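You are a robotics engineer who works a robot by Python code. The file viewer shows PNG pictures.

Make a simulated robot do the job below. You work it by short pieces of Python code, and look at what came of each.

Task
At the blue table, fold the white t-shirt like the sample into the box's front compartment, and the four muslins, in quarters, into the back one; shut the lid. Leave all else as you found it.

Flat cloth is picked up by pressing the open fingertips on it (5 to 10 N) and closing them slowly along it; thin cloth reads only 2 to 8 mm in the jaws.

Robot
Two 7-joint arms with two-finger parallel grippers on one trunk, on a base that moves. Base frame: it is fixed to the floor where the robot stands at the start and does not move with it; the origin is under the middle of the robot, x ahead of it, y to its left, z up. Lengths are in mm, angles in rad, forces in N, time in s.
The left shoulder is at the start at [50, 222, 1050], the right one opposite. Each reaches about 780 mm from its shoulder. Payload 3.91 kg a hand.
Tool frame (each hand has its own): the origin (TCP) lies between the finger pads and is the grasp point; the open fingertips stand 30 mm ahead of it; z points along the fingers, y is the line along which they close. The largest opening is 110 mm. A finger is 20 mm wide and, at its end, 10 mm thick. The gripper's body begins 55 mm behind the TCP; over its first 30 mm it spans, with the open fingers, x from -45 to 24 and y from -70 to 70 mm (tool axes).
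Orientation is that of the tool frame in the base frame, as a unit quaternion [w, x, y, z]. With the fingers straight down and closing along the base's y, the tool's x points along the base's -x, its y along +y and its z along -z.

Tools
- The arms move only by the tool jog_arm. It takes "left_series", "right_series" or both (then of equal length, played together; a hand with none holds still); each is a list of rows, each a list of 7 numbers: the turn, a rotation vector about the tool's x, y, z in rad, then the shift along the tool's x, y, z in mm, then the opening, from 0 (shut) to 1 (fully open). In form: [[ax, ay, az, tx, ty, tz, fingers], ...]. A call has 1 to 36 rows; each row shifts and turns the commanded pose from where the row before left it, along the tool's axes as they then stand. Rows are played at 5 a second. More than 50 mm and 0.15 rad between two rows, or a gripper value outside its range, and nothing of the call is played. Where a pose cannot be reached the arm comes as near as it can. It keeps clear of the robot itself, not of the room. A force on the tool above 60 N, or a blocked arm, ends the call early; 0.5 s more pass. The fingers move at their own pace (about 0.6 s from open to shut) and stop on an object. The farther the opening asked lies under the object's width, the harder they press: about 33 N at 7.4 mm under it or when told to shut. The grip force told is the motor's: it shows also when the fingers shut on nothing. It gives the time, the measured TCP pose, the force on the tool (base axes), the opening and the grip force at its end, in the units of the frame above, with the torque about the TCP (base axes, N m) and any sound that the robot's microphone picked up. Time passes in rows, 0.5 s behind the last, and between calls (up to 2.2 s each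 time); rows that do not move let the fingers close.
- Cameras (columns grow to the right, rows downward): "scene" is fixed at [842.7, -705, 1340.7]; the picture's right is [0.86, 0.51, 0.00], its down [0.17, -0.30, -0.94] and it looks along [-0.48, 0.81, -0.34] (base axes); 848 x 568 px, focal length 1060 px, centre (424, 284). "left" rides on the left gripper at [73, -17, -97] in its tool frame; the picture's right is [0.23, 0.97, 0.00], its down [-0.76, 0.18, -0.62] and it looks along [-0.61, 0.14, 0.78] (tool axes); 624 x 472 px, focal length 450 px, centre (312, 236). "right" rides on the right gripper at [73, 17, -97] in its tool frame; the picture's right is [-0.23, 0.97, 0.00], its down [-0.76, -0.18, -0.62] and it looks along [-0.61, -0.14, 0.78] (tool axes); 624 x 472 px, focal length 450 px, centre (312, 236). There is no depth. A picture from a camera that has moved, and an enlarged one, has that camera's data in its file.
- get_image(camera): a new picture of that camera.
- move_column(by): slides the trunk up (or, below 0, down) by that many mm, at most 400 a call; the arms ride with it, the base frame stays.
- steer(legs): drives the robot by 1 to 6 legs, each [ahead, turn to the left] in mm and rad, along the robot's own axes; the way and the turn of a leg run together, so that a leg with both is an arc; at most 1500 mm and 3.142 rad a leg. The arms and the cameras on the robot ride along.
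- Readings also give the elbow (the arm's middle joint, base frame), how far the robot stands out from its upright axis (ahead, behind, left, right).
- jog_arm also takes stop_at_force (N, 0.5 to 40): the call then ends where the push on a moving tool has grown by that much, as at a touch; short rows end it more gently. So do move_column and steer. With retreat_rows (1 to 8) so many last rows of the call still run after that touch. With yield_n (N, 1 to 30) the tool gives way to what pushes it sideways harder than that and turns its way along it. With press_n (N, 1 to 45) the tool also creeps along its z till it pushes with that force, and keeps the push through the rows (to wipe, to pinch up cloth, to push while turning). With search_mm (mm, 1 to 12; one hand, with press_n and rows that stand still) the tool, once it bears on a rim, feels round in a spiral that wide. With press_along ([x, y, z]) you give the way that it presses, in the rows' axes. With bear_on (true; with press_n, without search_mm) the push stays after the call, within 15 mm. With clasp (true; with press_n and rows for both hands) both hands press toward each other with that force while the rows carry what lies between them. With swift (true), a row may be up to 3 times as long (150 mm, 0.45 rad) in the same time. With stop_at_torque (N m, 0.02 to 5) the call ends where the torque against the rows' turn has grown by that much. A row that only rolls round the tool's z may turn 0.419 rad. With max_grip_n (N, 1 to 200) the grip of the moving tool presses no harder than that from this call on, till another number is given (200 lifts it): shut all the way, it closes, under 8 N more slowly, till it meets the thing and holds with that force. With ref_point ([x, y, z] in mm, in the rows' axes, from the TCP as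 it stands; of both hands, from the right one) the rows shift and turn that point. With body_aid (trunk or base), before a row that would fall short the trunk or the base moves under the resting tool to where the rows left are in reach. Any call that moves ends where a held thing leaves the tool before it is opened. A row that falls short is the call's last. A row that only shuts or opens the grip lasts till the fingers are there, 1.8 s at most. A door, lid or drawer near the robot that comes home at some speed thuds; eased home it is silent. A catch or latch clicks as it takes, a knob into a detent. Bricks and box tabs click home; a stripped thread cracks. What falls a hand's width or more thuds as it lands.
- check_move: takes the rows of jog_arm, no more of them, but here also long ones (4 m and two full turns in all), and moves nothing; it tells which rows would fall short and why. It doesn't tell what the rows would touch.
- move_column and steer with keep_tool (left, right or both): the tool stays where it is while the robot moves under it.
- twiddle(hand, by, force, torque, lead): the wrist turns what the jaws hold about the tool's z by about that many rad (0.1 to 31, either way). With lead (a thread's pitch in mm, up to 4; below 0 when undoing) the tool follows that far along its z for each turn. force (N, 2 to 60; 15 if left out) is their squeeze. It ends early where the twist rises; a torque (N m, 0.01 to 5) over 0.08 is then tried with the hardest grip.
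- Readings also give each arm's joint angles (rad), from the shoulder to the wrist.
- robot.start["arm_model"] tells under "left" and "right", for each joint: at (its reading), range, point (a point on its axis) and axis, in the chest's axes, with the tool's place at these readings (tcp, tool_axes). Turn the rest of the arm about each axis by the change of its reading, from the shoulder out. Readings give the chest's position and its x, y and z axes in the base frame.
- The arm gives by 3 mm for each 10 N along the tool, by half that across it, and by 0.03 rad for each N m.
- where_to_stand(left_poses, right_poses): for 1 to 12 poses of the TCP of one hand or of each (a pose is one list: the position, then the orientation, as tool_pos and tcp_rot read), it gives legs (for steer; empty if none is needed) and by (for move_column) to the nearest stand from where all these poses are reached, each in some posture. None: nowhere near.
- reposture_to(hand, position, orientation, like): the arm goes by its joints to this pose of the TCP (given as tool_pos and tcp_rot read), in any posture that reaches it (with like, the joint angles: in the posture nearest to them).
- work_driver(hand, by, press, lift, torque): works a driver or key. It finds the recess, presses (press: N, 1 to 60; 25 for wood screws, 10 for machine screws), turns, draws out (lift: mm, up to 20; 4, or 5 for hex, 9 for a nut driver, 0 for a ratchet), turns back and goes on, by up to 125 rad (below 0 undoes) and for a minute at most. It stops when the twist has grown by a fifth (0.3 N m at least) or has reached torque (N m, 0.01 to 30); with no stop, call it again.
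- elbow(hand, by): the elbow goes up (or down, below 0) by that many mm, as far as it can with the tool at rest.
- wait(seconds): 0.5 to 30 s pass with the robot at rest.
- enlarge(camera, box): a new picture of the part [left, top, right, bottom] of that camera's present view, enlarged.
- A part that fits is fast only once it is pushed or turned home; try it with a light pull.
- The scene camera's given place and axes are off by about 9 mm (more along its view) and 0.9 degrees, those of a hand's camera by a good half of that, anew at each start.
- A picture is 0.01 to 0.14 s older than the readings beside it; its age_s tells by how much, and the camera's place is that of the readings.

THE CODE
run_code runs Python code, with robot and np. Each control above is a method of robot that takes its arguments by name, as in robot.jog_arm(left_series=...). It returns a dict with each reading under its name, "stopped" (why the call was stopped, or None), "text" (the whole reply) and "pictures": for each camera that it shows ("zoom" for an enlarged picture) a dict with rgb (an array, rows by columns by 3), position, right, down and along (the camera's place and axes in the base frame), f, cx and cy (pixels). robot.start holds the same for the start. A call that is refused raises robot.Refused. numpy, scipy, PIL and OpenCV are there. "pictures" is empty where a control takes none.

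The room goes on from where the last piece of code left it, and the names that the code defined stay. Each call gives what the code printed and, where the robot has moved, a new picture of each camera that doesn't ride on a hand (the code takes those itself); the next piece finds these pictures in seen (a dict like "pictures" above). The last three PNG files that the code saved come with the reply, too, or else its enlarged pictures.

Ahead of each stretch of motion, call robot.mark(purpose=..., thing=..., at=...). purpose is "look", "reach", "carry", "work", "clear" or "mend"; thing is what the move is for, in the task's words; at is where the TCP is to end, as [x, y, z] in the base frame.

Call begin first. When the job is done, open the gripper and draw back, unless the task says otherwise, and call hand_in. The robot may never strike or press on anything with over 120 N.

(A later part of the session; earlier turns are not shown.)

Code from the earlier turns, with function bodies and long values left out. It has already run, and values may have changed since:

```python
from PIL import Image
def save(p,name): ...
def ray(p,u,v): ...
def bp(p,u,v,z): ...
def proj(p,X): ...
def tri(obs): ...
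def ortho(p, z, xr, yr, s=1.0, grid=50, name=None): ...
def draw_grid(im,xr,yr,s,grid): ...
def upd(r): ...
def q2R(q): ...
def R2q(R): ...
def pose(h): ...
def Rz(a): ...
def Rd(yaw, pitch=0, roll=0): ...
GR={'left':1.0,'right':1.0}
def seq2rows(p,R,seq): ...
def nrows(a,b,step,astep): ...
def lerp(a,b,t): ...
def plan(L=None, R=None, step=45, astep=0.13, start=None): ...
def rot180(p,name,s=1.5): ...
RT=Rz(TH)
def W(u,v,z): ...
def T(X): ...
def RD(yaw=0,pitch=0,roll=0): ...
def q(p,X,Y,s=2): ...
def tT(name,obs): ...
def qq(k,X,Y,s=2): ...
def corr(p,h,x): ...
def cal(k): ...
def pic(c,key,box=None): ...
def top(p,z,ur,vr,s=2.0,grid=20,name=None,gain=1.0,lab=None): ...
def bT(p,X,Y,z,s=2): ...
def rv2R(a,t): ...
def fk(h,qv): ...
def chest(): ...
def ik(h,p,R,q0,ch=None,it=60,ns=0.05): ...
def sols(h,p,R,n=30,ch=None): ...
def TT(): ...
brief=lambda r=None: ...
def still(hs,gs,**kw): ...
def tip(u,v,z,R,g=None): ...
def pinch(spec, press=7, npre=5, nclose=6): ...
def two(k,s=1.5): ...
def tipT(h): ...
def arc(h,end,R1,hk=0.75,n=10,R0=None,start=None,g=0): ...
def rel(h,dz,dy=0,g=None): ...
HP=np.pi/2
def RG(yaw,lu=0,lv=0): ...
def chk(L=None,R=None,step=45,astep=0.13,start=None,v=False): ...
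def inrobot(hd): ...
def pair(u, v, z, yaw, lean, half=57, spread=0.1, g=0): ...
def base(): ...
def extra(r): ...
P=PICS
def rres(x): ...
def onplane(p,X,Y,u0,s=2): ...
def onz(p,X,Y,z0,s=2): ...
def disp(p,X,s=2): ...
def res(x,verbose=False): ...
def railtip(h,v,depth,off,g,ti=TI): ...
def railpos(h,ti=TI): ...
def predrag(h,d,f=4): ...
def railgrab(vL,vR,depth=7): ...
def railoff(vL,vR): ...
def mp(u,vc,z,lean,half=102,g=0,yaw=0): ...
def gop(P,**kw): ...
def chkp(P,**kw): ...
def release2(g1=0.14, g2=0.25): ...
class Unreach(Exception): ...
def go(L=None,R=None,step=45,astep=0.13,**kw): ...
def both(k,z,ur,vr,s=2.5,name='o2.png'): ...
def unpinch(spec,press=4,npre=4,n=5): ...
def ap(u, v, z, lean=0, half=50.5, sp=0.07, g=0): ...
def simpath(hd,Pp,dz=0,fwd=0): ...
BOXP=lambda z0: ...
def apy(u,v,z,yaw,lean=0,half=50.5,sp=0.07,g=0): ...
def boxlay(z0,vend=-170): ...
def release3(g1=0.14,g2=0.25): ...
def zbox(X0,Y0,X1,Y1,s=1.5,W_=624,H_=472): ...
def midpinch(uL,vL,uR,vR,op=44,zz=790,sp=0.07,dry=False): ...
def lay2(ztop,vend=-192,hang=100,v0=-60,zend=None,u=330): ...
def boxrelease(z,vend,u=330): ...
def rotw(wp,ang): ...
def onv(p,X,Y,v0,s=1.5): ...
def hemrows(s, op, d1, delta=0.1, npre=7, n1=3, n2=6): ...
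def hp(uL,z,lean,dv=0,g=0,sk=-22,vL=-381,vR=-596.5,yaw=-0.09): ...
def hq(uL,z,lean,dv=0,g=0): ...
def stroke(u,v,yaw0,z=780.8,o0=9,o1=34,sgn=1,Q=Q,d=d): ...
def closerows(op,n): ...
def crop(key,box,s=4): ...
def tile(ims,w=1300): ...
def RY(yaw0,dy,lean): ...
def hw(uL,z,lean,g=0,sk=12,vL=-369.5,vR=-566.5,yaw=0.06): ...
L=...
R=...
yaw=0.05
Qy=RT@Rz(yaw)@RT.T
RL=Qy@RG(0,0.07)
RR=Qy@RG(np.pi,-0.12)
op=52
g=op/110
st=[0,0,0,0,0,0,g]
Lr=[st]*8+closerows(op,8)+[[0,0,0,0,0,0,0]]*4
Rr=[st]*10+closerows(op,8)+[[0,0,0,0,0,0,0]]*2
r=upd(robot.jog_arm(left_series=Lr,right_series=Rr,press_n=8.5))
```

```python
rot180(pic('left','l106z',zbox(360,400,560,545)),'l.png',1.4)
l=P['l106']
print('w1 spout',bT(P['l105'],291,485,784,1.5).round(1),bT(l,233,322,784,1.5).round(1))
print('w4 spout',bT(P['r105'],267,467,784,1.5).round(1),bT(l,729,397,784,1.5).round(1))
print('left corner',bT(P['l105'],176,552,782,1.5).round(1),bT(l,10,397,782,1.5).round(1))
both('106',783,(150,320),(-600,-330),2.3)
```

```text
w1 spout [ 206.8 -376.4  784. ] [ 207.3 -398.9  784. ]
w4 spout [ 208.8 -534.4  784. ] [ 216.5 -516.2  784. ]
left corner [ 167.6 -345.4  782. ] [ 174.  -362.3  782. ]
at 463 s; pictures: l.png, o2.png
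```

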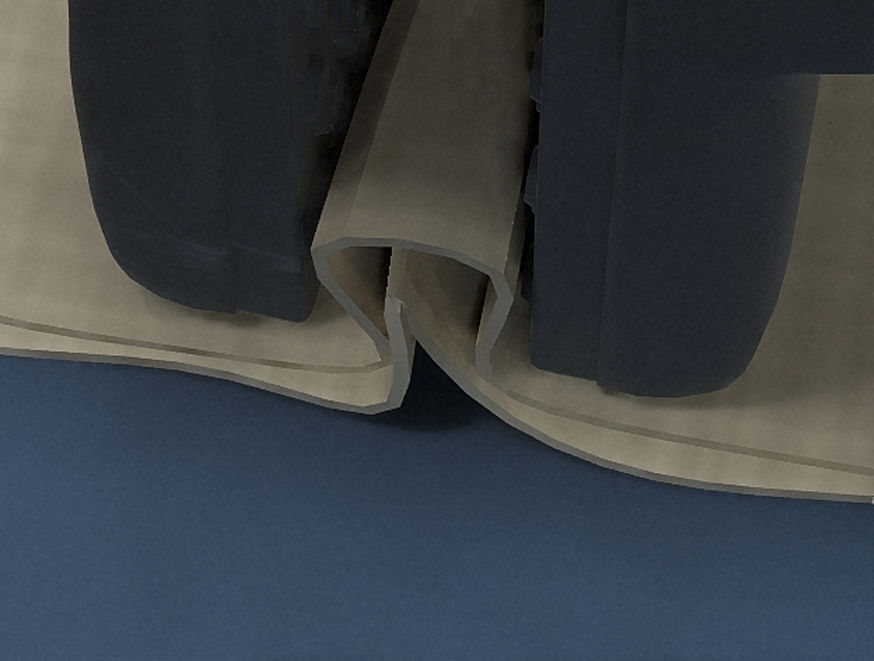

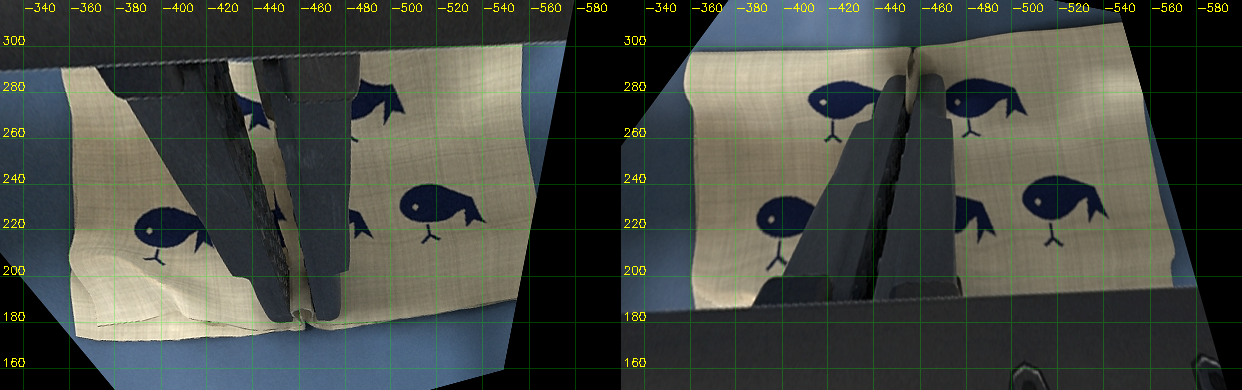

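```python
robot.mark(purpose='mend',thing='whale muslin',at=[float(x) for x in W(189,-457,812)])
RL=pose('left')[1]
go([tip(191.4,-462.8,786.5,RL,9/110),tip(191,-457.8,787.5,RL,24/110),tip(191,-457.8,787.5,RL,24/110),tip(191,-457.8,787.5,RL,24/110)],None,step=10,quiet=True)
rot180(pic('left','l107a',zbox(330,370,600,560)),'z.png',1.4)
pinch({'left':(24,0)},npre=5,nclose=3,press=8);two('107');rot180(pic('left','l107z',zbox(330,370,600,560)),'r.png',1.4)
```

```text
!! left off by [-0.47  0.92 -3.52]
left T [ 189.  -458.4  812.5] tip [ 191.2 -458.5  782.6] F [ 0.1 -0.9  8.6] open 9.1 gf 32.9 elb [ 160. -175. 1056.]
right T [ 280.2 -458.3  812. ] tip [ 276.8 -458.5  782.2] F [-0.2 -0.8  9.1] open 2.9 gf 33.6 elb [ 185. -690. 1124.]
t 466.2 chest z 1220.6 stopped None
at 466 s; pictures: scene, z.png, l.png, r.png
```

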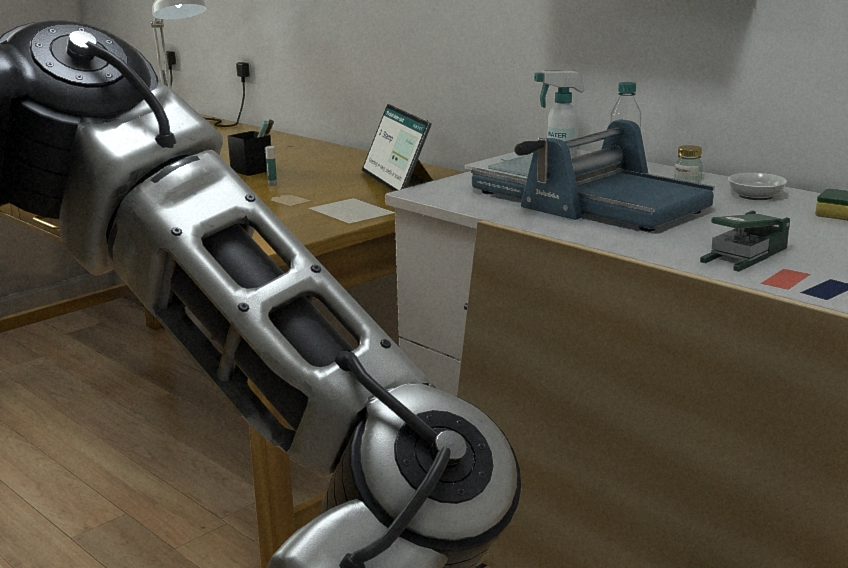

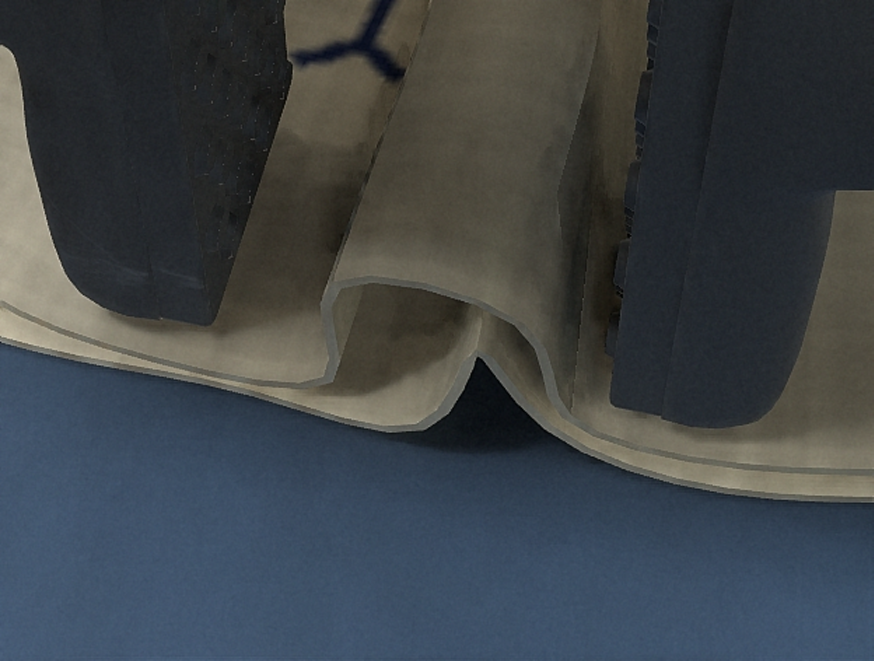

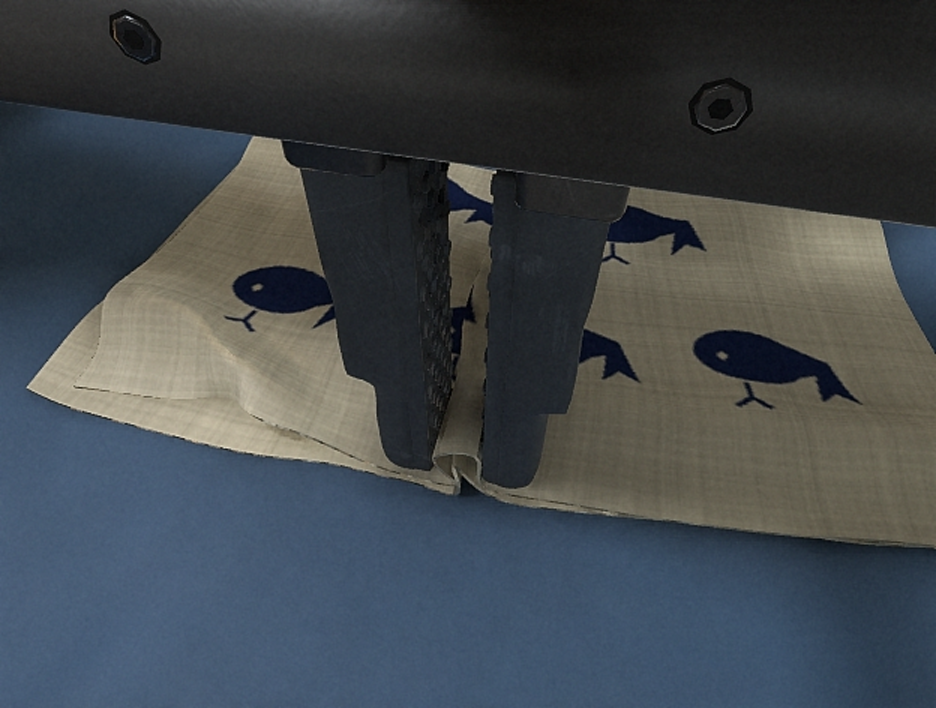

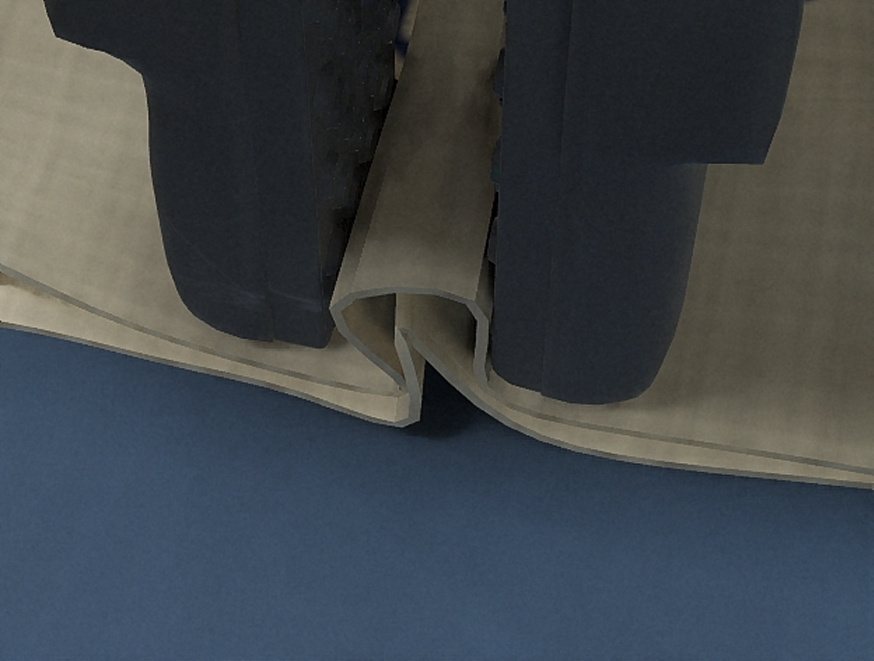

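```python
go([tip(191.2,-458.5,788,RL,9/110),tip(190.6,-454,789.5,RL,34/110),tip(190.6,-454,789.5,RL,34/110),tip(190.6,-454,789.5,RL,34/110)],None,step=10)
z=pic('left','l108a',zbox(280,370,630,570));rot180(z,'z.png',1.4)
Image.fromarray(top(P['l108a'],783,(165,200),(-490,-415),12,grid=5,gain=1.5)).save('a.png')
```

```text
!! left off by [-0.14  0.94 -4.22]
left T [ 188.  -453.1  815.2] tip [ 190.2 -453.1  785.3] F [ 0.3 -0.7 -1.7] open 34.1 gf 0.0 elb [ 160. -169. 1057.]
right T [ 280.4 -458.4  812. ] tip [ 276.9 -458.6  782.2] F [-0.6 -0.8  9.1] open 2.9 gf 32.9 elb [ 185. -690. 1124.]
t 467.1 chest z 1220.6 stopped None
at 467 s; pictures: scene, z.png, a.png
```

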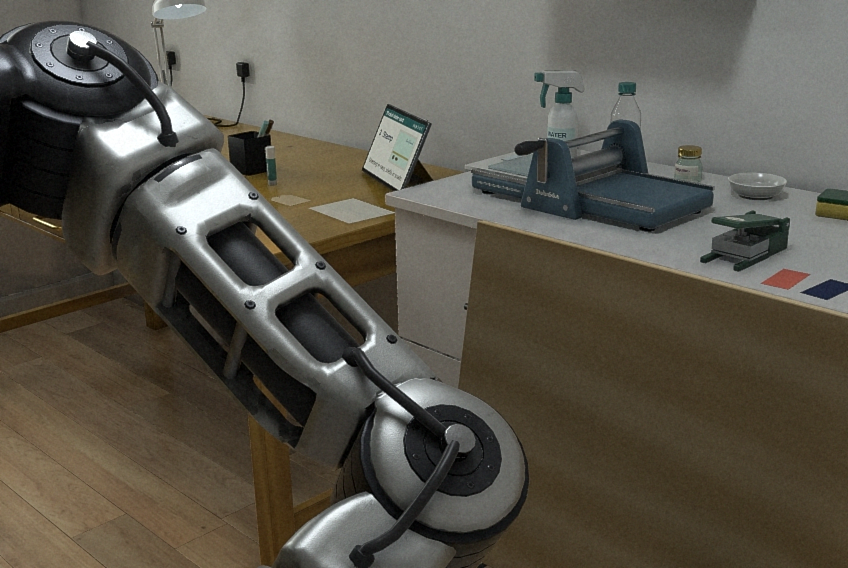

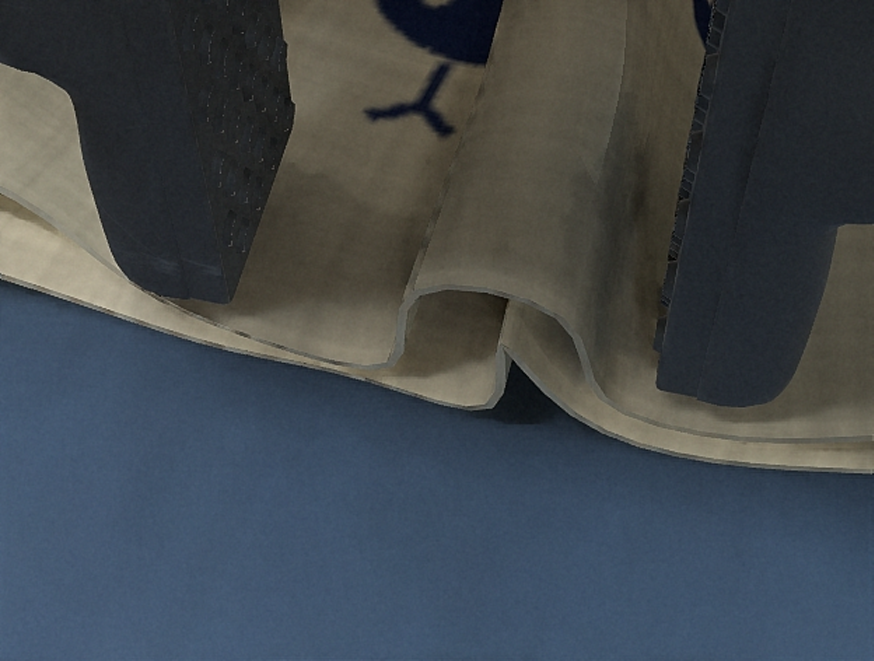

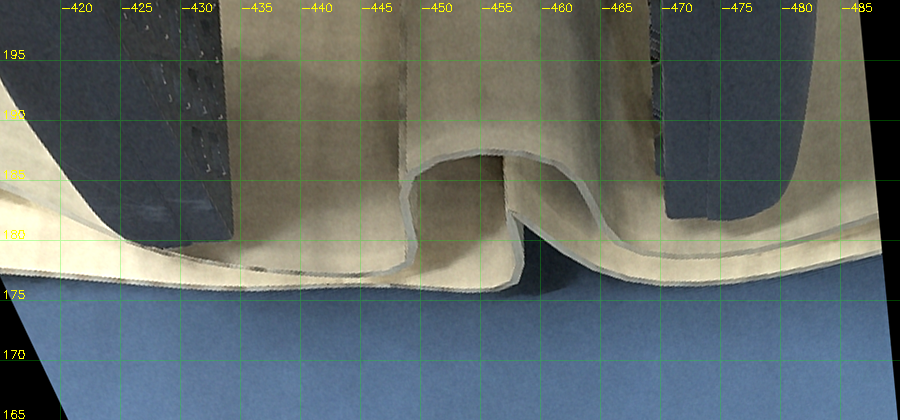

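```python
pinch({'left':(34,0)},npre=5,nclose=5,press=8);two('108');rot180(pic('left','l108z',zbox(330,370,600,560)),'r.png',1.4)
```

```text
left T [ 188.7 -453.2  812.5] tip [ 191.2 -453.2  782.6] F [0.4 0.  7.5] open 9.4 gf 33.1 elb [ 159. -170. 1055.]
right T [ 280.2 -458.3  812. ] tip [ 276.8 -458.5  782.2] F [-0.1 -0.7  8.9] open 2.9 gf 32.9 elb [ 185. -690. 1124.]
t 470.7 chest z 1220.6 stopped None
at 471 s; pictures: scene, l.png, r.png
```

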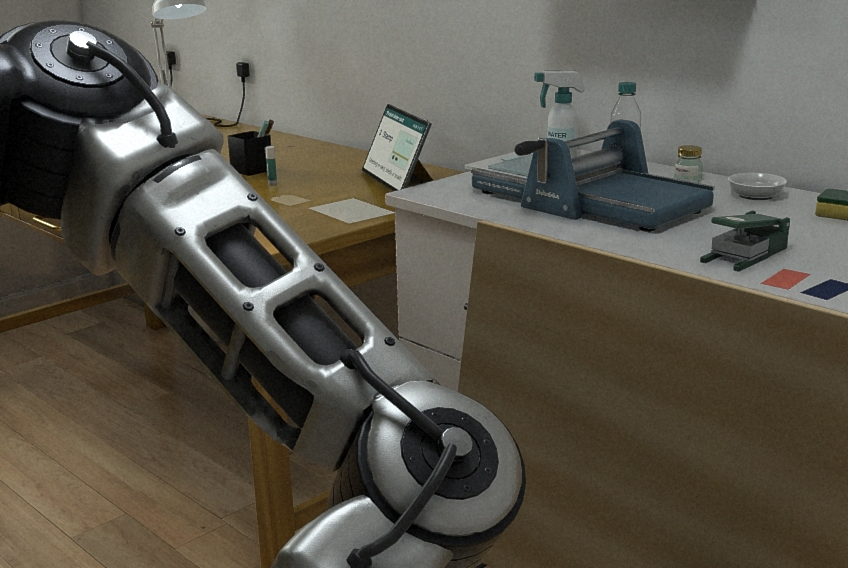

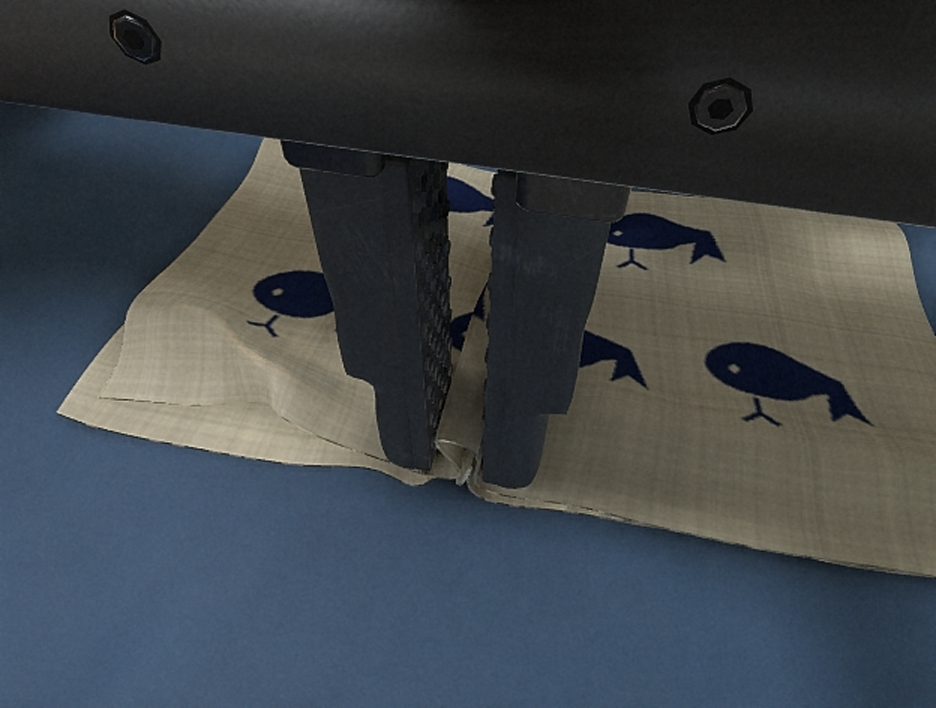

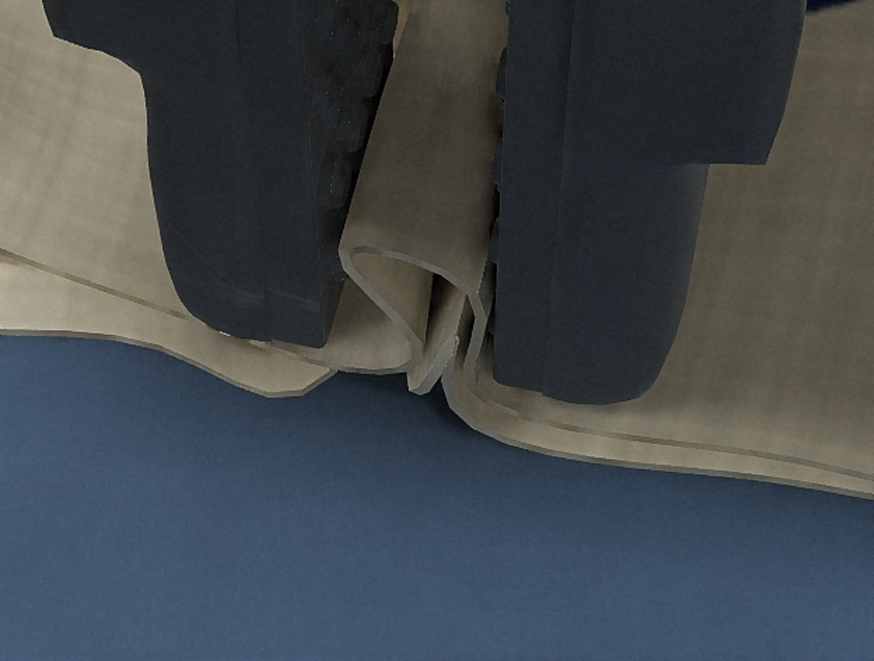

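```python
go([tip(191.2,-453.2,789,RL,9/110),tip(191,-456,791,RL,30/110),tip(191.5,-463,791,RL,38/110),tip(191.5,-463,791,RL,38/110),tip(191.5,-463,791,RL,38/110)],None,step=10)
z=pic('left','l109a',zbox(280,370,630,570));rot180(z,'z.png',1.4)
Image.fromarray(top(P['l109a'],783,(165,200),(-500,-425),12,grid=5,gain=1.5)).save('a.png');rot180(pic('left','l109'),'l.png',1.5)
```

```text
!! left off by [-0.54  0.28 -3.22]
left T [ 188.7 -462.8  817.7] tip [ 190.9 -462.8  787.8] F [ 1.7  0.9 -2.4] open 38.1 gf 0.0 elb [ 161. -179. 1056.]
right T [ 280.3 -458.3  812. ] tip [ 276.9 -458.5  782.2] F [-0.4 -0.8  9.3] open 2.9 gf 32.8 elb [ 185. -690. 1124.]
t 471.8 chest z 1220.6 stopped None
at 472 s; pictures: scene, z.png, a.png, l.png
```

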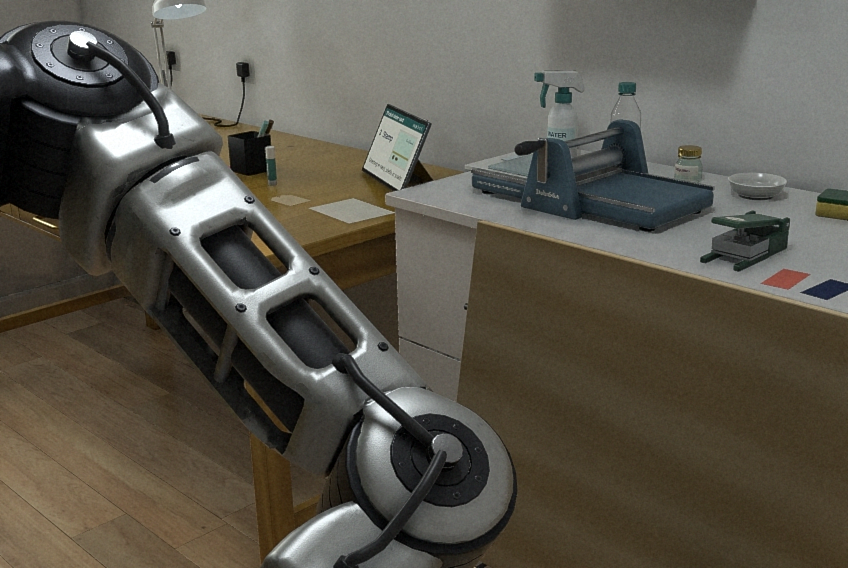

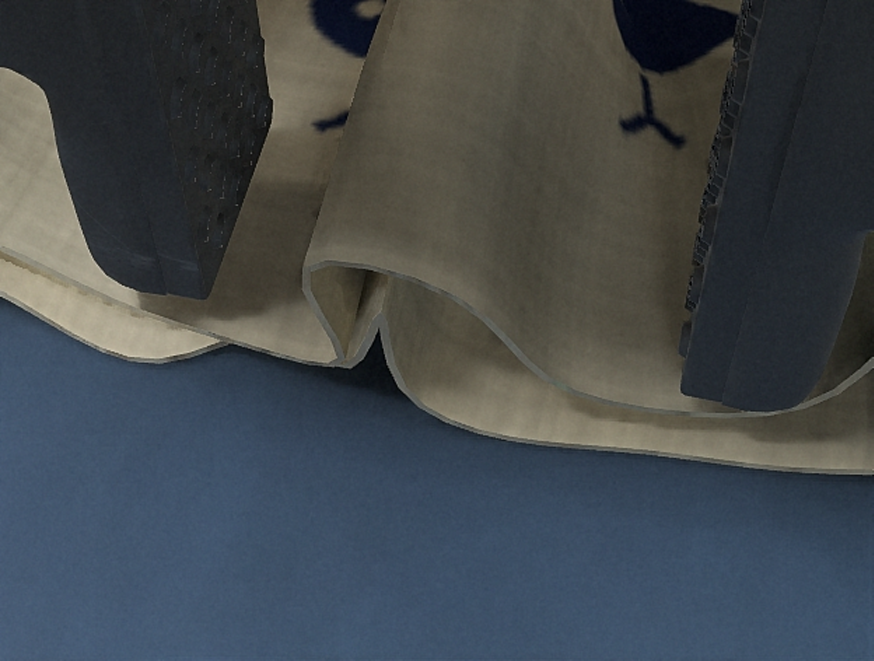

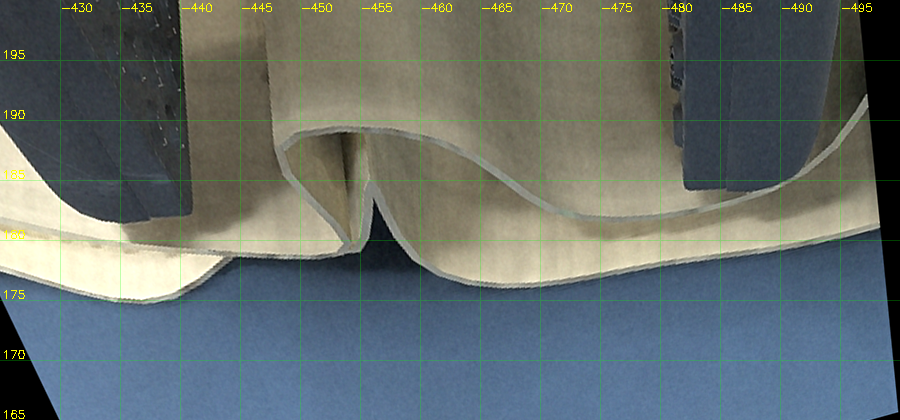

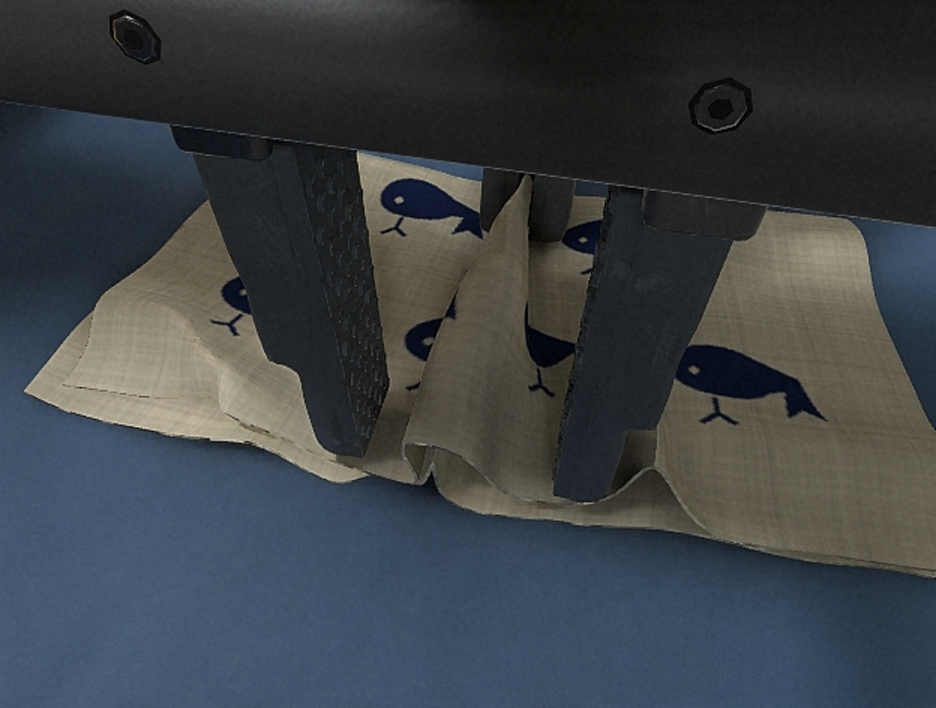

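```python
go([tip(193,-464.3,787.5,RL,35/110)],None,step=5,quiet=True)
pinch({'left':(35,0)},npre=5,nclose=5,press=8);two('110');rot180(pic('left','l110z',zbox(330,370,600,560)),'r.png',1.4)
```

```text
left T [ 192.7 -464.   812.6] tip [ 195.  -464.   782.7] F [-0.1  1.4  7.9] open 3.2 gf 8.3 elb [ 160. -181. 1054.]
right T [ 280.2 -458.3  812. ] tip [ 276.7 -458.5  782.2] F [-0.2 -0.9  9. ] open 2.9 gf 33.2 elb [ 185. -690. 1124.]
t 480.7 chest z 1220.6 stopped None
at 481 s; pictures: scene, l.png, r.png
```

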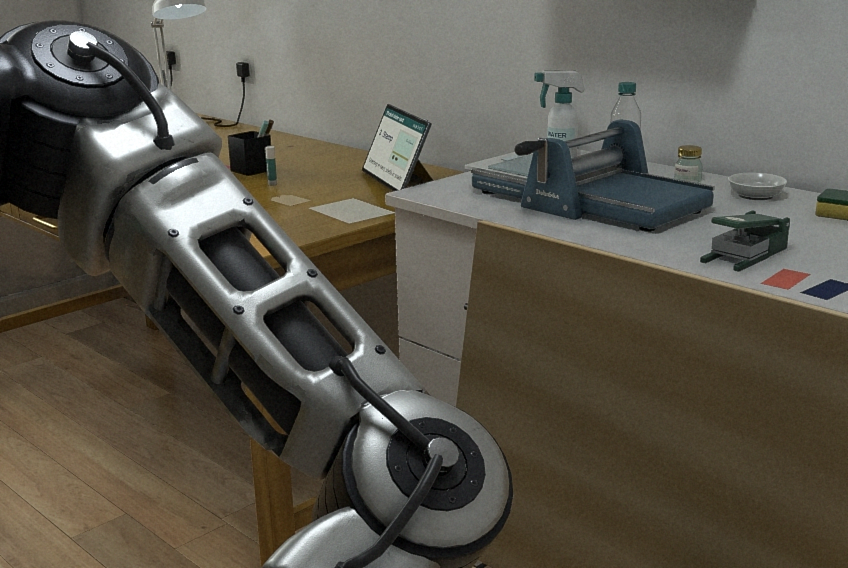

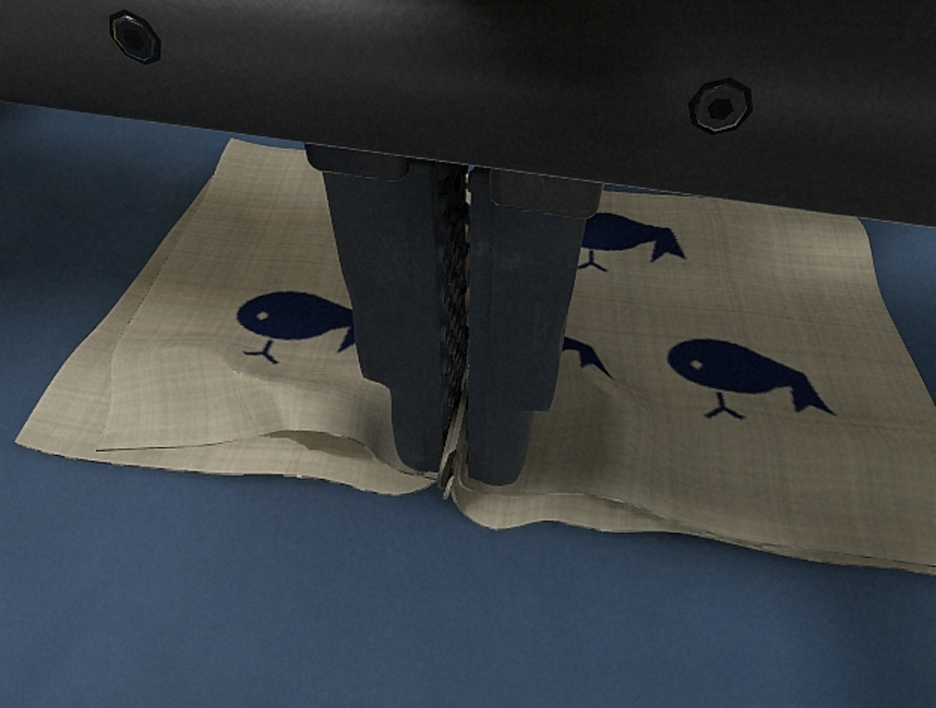

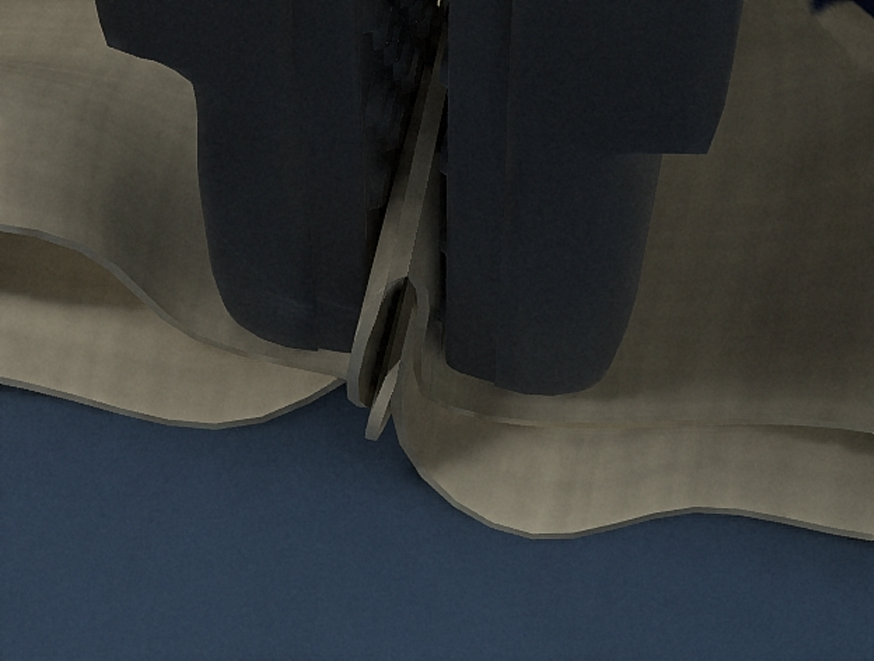

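```python
HF,SP=41,0.105
robot.mark(purpose='carry',thing='whale muslin',at=[float(x) for x in W(332,-188,860)])
gop([apy(236,-461.3,802,0.055,0,HF,SP),apy(238,-463,852,0.03,0,HF,SP),ap(252,-472,947,0,HF,SP),ap(275,-480,1016,0,HF,SP)],step=[8,18,30,35],max_grip_n=200)
two('111')
```

```text
!! left off by [ 0.76 -0.39 -4.13]
!! right off by [ 0.11 -1.11 -3.33]
left T [ 231.7 -480.2 1041.7] tip [ 234.6 -480.2 1011.8] F [ 0.4 -0.4 -1.9] open 3.2 gf 9.1 elb [ 210. -196. 1183.]
right T [ 319.5 -481.  1042.5] tip [ 316.1 -481.1 1012.7] F [2.2 0.9 1. ] open 2.9 gf 32.9 elb [ 194. -729. 1245.]
t 483.8 chest z 1221.5 stopped None
at 485 s; pictures: scene, r.png, l.png
```

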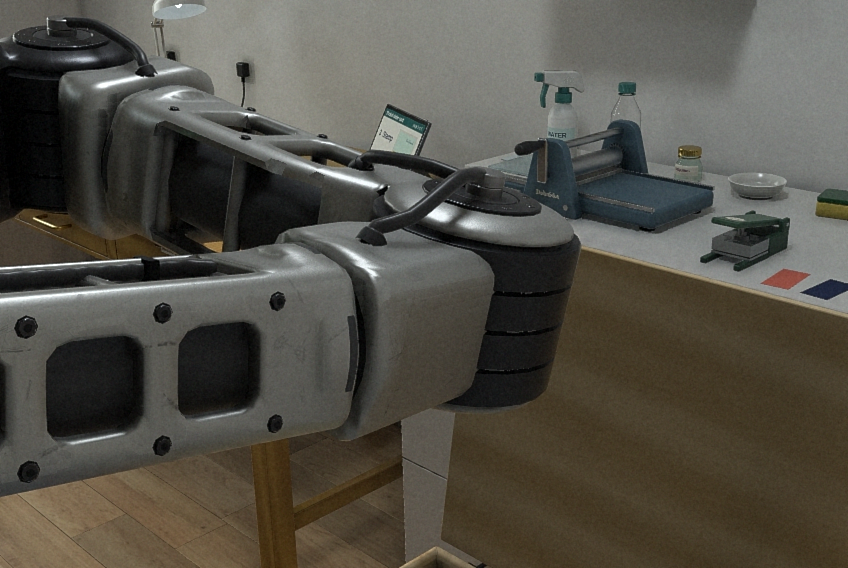

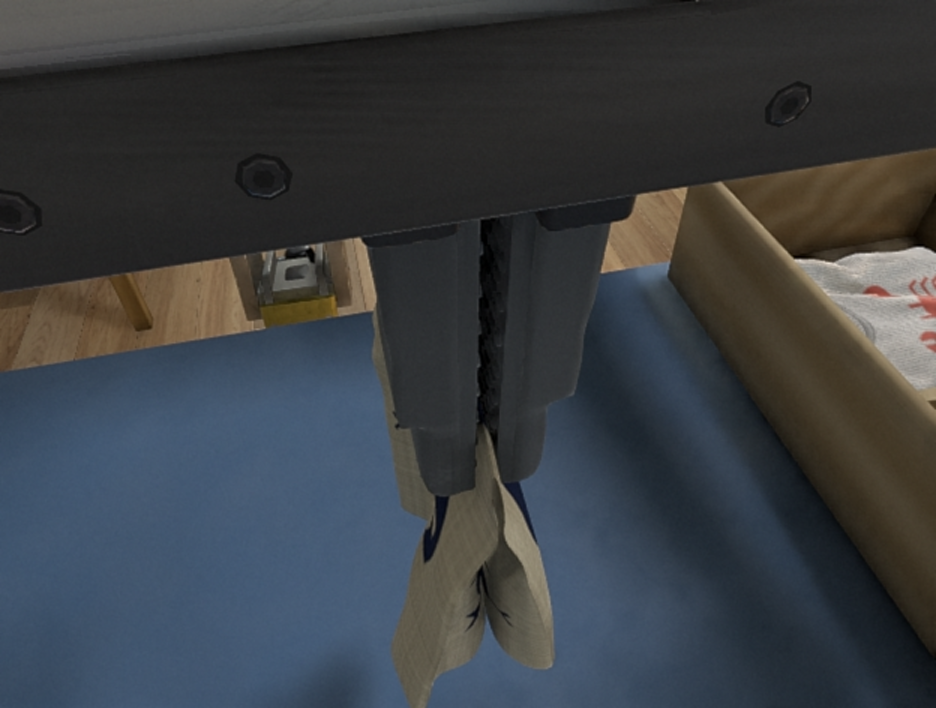

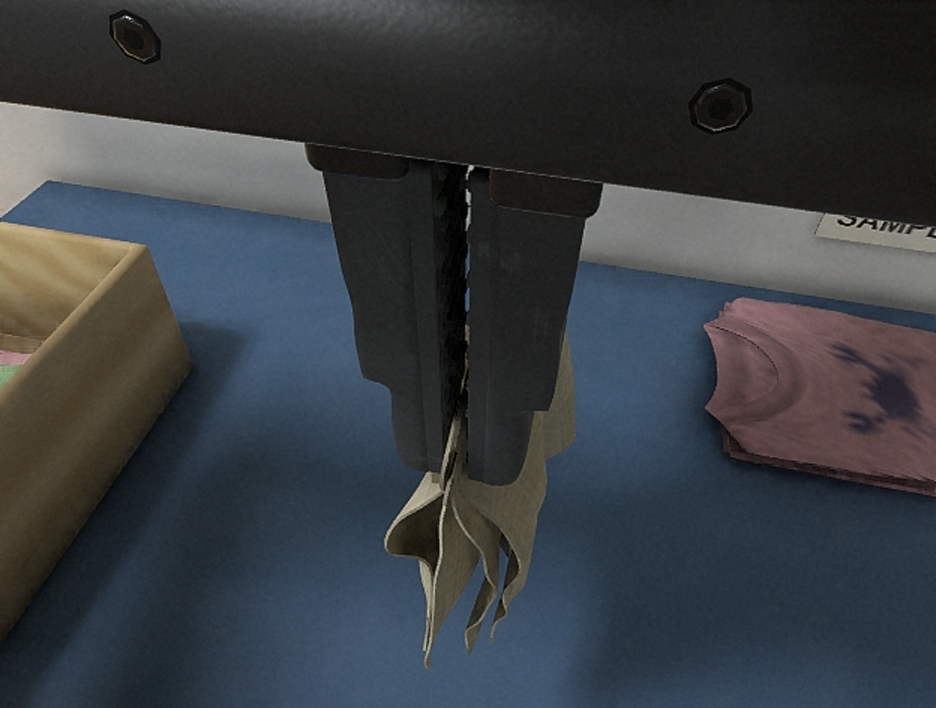

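```python
l,r_=P['l96'],P['r96']
tT('green cloud1 apex',[q(l,451,472,1.5),q(r_,510,594,1.5)])
tT('green cloud2 apex',[q(l,553,475,1.5),q(r_,403,612,1.5)])
tT('green cloud3 apex',[q(l,489,568,1.5),q(r_,436,502,1.5)])
tT('green far right',[q(l,604,406,1.5),q(r_,358,685,1.5)])
r=upd(robot.steer(legs=[[0,0.82]]));extra(r);base()
gop([apy(255,-150,1012,0.4,0.05,HF,SP),ap(330,-125,1008,0.1,HF,SP),ap(330,-82,946,0.33,HF,SP)],step=[40,40,30])
two('112')
```

```text
green cloud1 apex [ 351. -136.  803.] [(-1.4, -0.4), (-1.6, 0.4)]
green cloud2 apex [ 353. -184.  816.] [(-0.3, -0.1), (-0.4, 0.1)]
green cloud3 apex [ 302. -162.  811.] [(1.6, 0.4), (1.5, -0.3)]
green far right [ 383. -204.  836.] [(-1.5, -0.2), (-1.9, 0.4)]
base [-142. -433.] 0.786 chest [-140. -435. 1221.] [-463.0, 19.0]
left T [285.2 -91.4 973.8] tip [288.4 -81.7 945.6] F [ 1.4 -1.5 -0.5] open 3.2 gf 8.3 elb [ -13.  -83. 1183.]
right T [373.4 -92.1 974.7] tip [370.5 -82.4 946.5] F [-0.2  1.6  2.4] open 2.9 gf 32.8 elb [ 320. -430. 1191.]
t 491.2 chest z 1222.0 stopped None
at 492 s; pictures: scene, r.png, l.png
```

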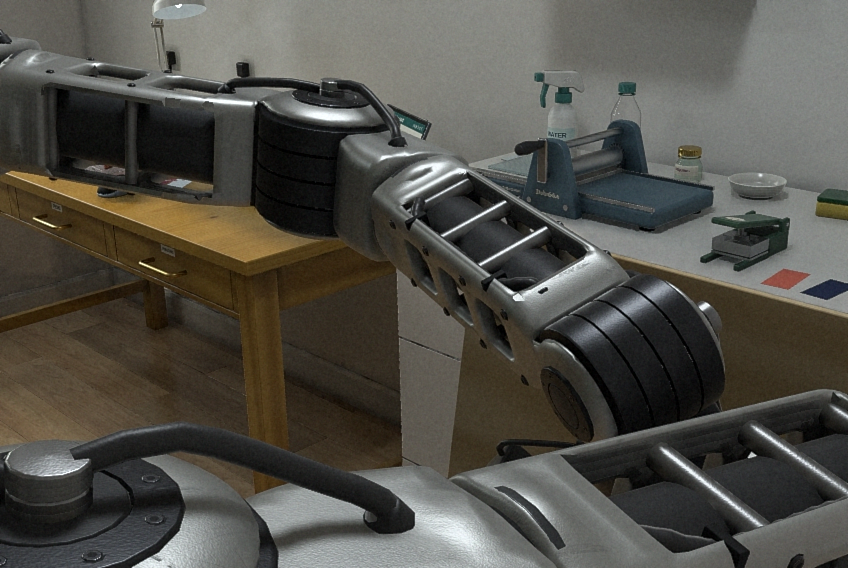

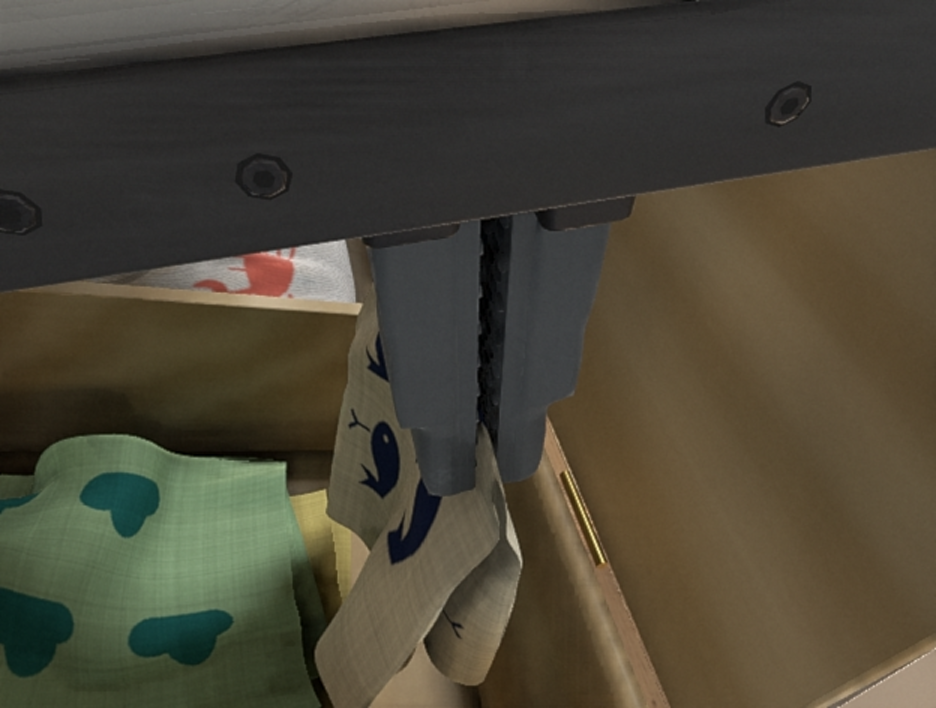

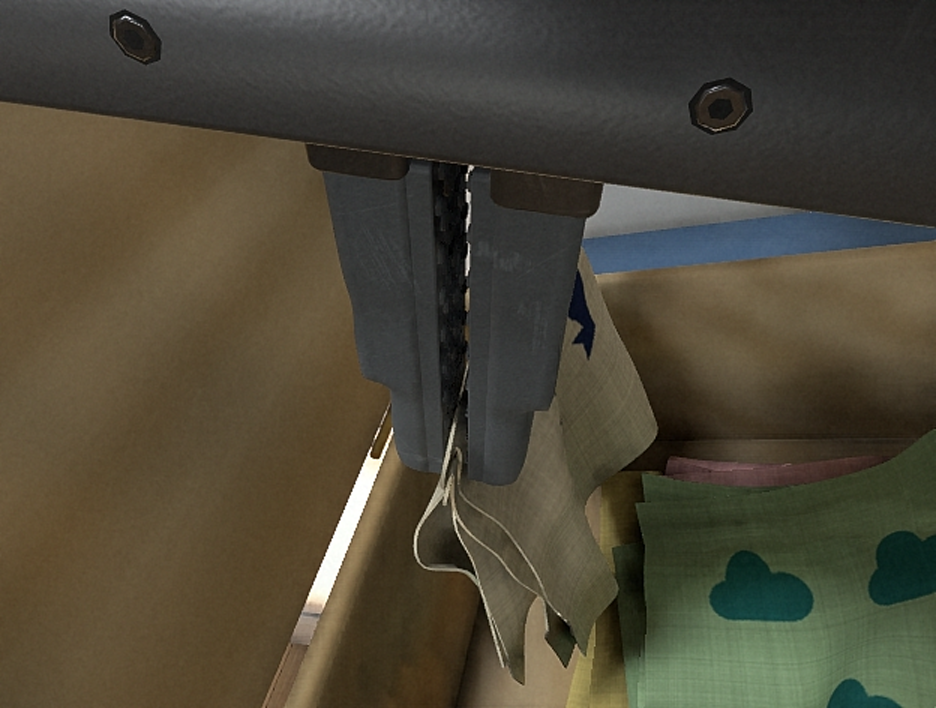

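```python
u=330
Pth=[ap(u,-64,921,0.45,HF,SP),ap(u,-60,903,0.45,HF,SP),ap(u,-76,889,0.42,HF,SP),ap(u,-110,873,0.35,HF,SP),ap(u,-148,854,0.27,HF,SP),ap(u,-176,841,0.17,HF,SP),ap(u,-187,834,0.1,HF,SP)]
gop(Pth,step=[15,12,12,14,16,14,10]);two('113')
```

```text
left T [ 286.4 -190.4  864.1] tip [ 289.6 -187.5  834.4] F [-0.1 -0.3 -0.2] open 3.2 gf 7.9 elb [  -4. -133. 1118.]
right T [ 374.4 -190.4  863.5] tip [ 371.3 -187.3  833.8] F [2.2 0.4 1.8] open 2.9 gf 33.0 elb [ 329. -472. 1152.]
t 495.6 chest z 1221.3 stopped None
at 496 s; pictures: scene, r.png, l.png
```

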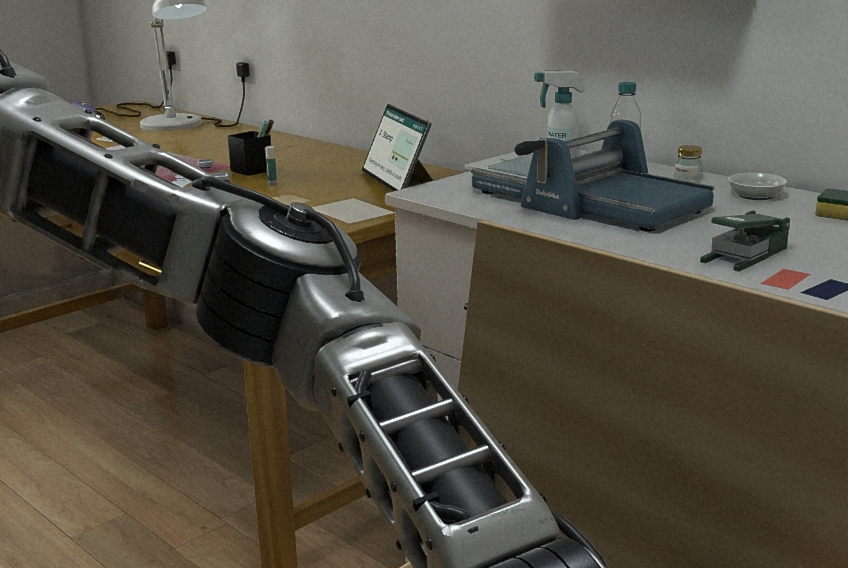

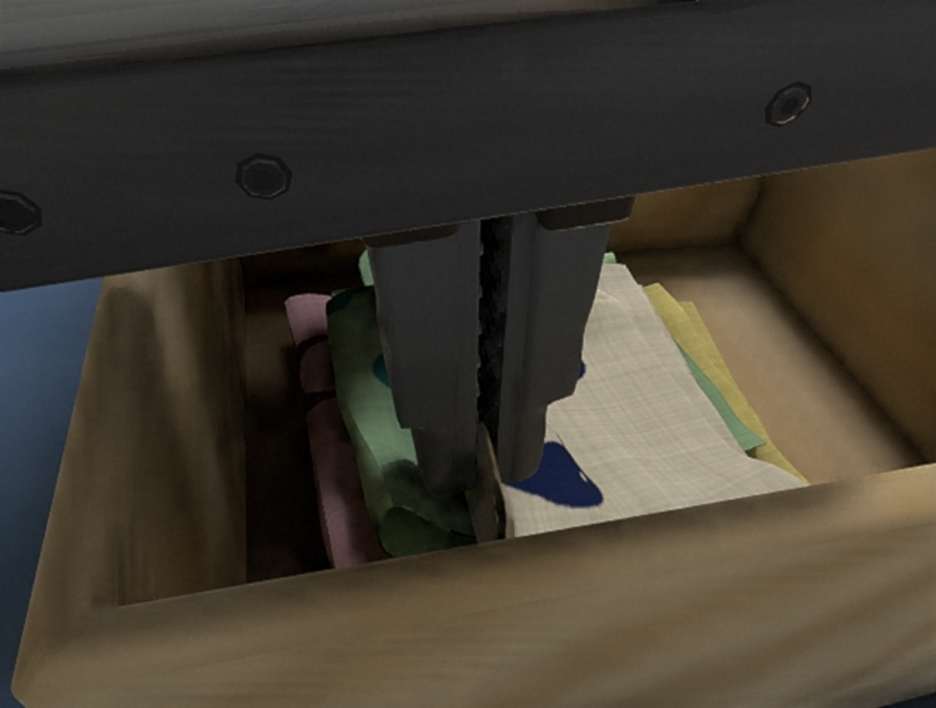

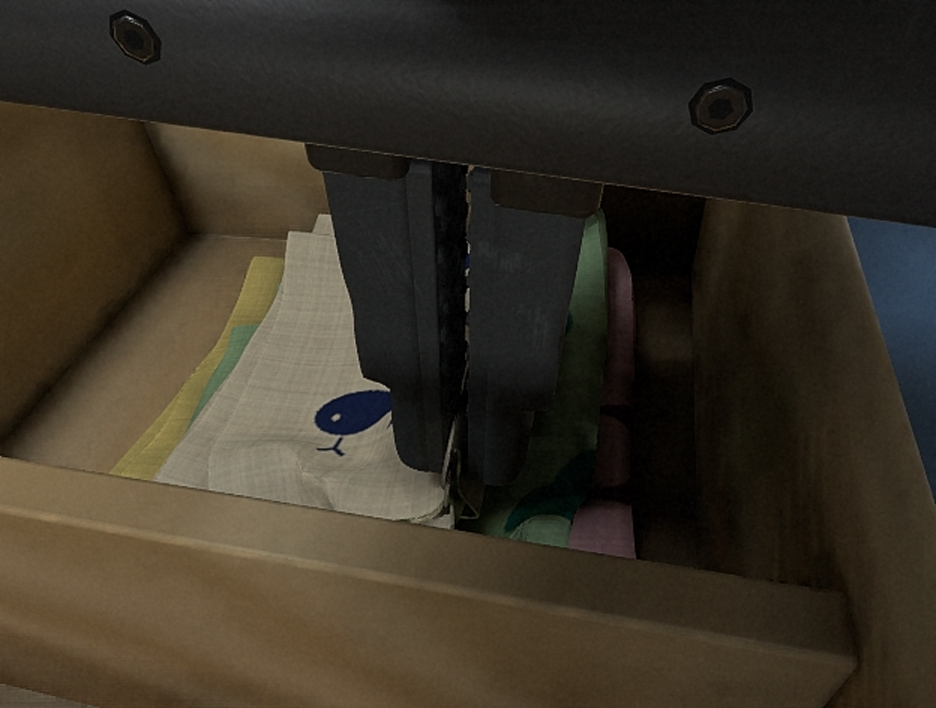

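```python
robot.mark(purpose='clear',thing='whale muslin',at=[float(x) for x in W(320,-160,1005)])
boxrelease(834,-187,330);two('114');both('114',818,(230,430),(-250,-10),2.4)
```

```text
left T [ 256.1 -160.8 1005.2] tip [ 257.7 -160.7  975.2] F [-0.5  0.7 -1.3] open 110.0 gf 0.1 elb [ -27.  -65. 1181.]
right T [ 384.  -159.6 1005.1] tip [ 382.5 -159.8  975.1] F [1.4 1.7 1.5] open 109.5 gf 0.2 elb [ 326. -438. 1225.]
t 497.7 chest z 1223.8 stopped None
at 498 s; pictures: scene, r.png, l.png, o2.png
```

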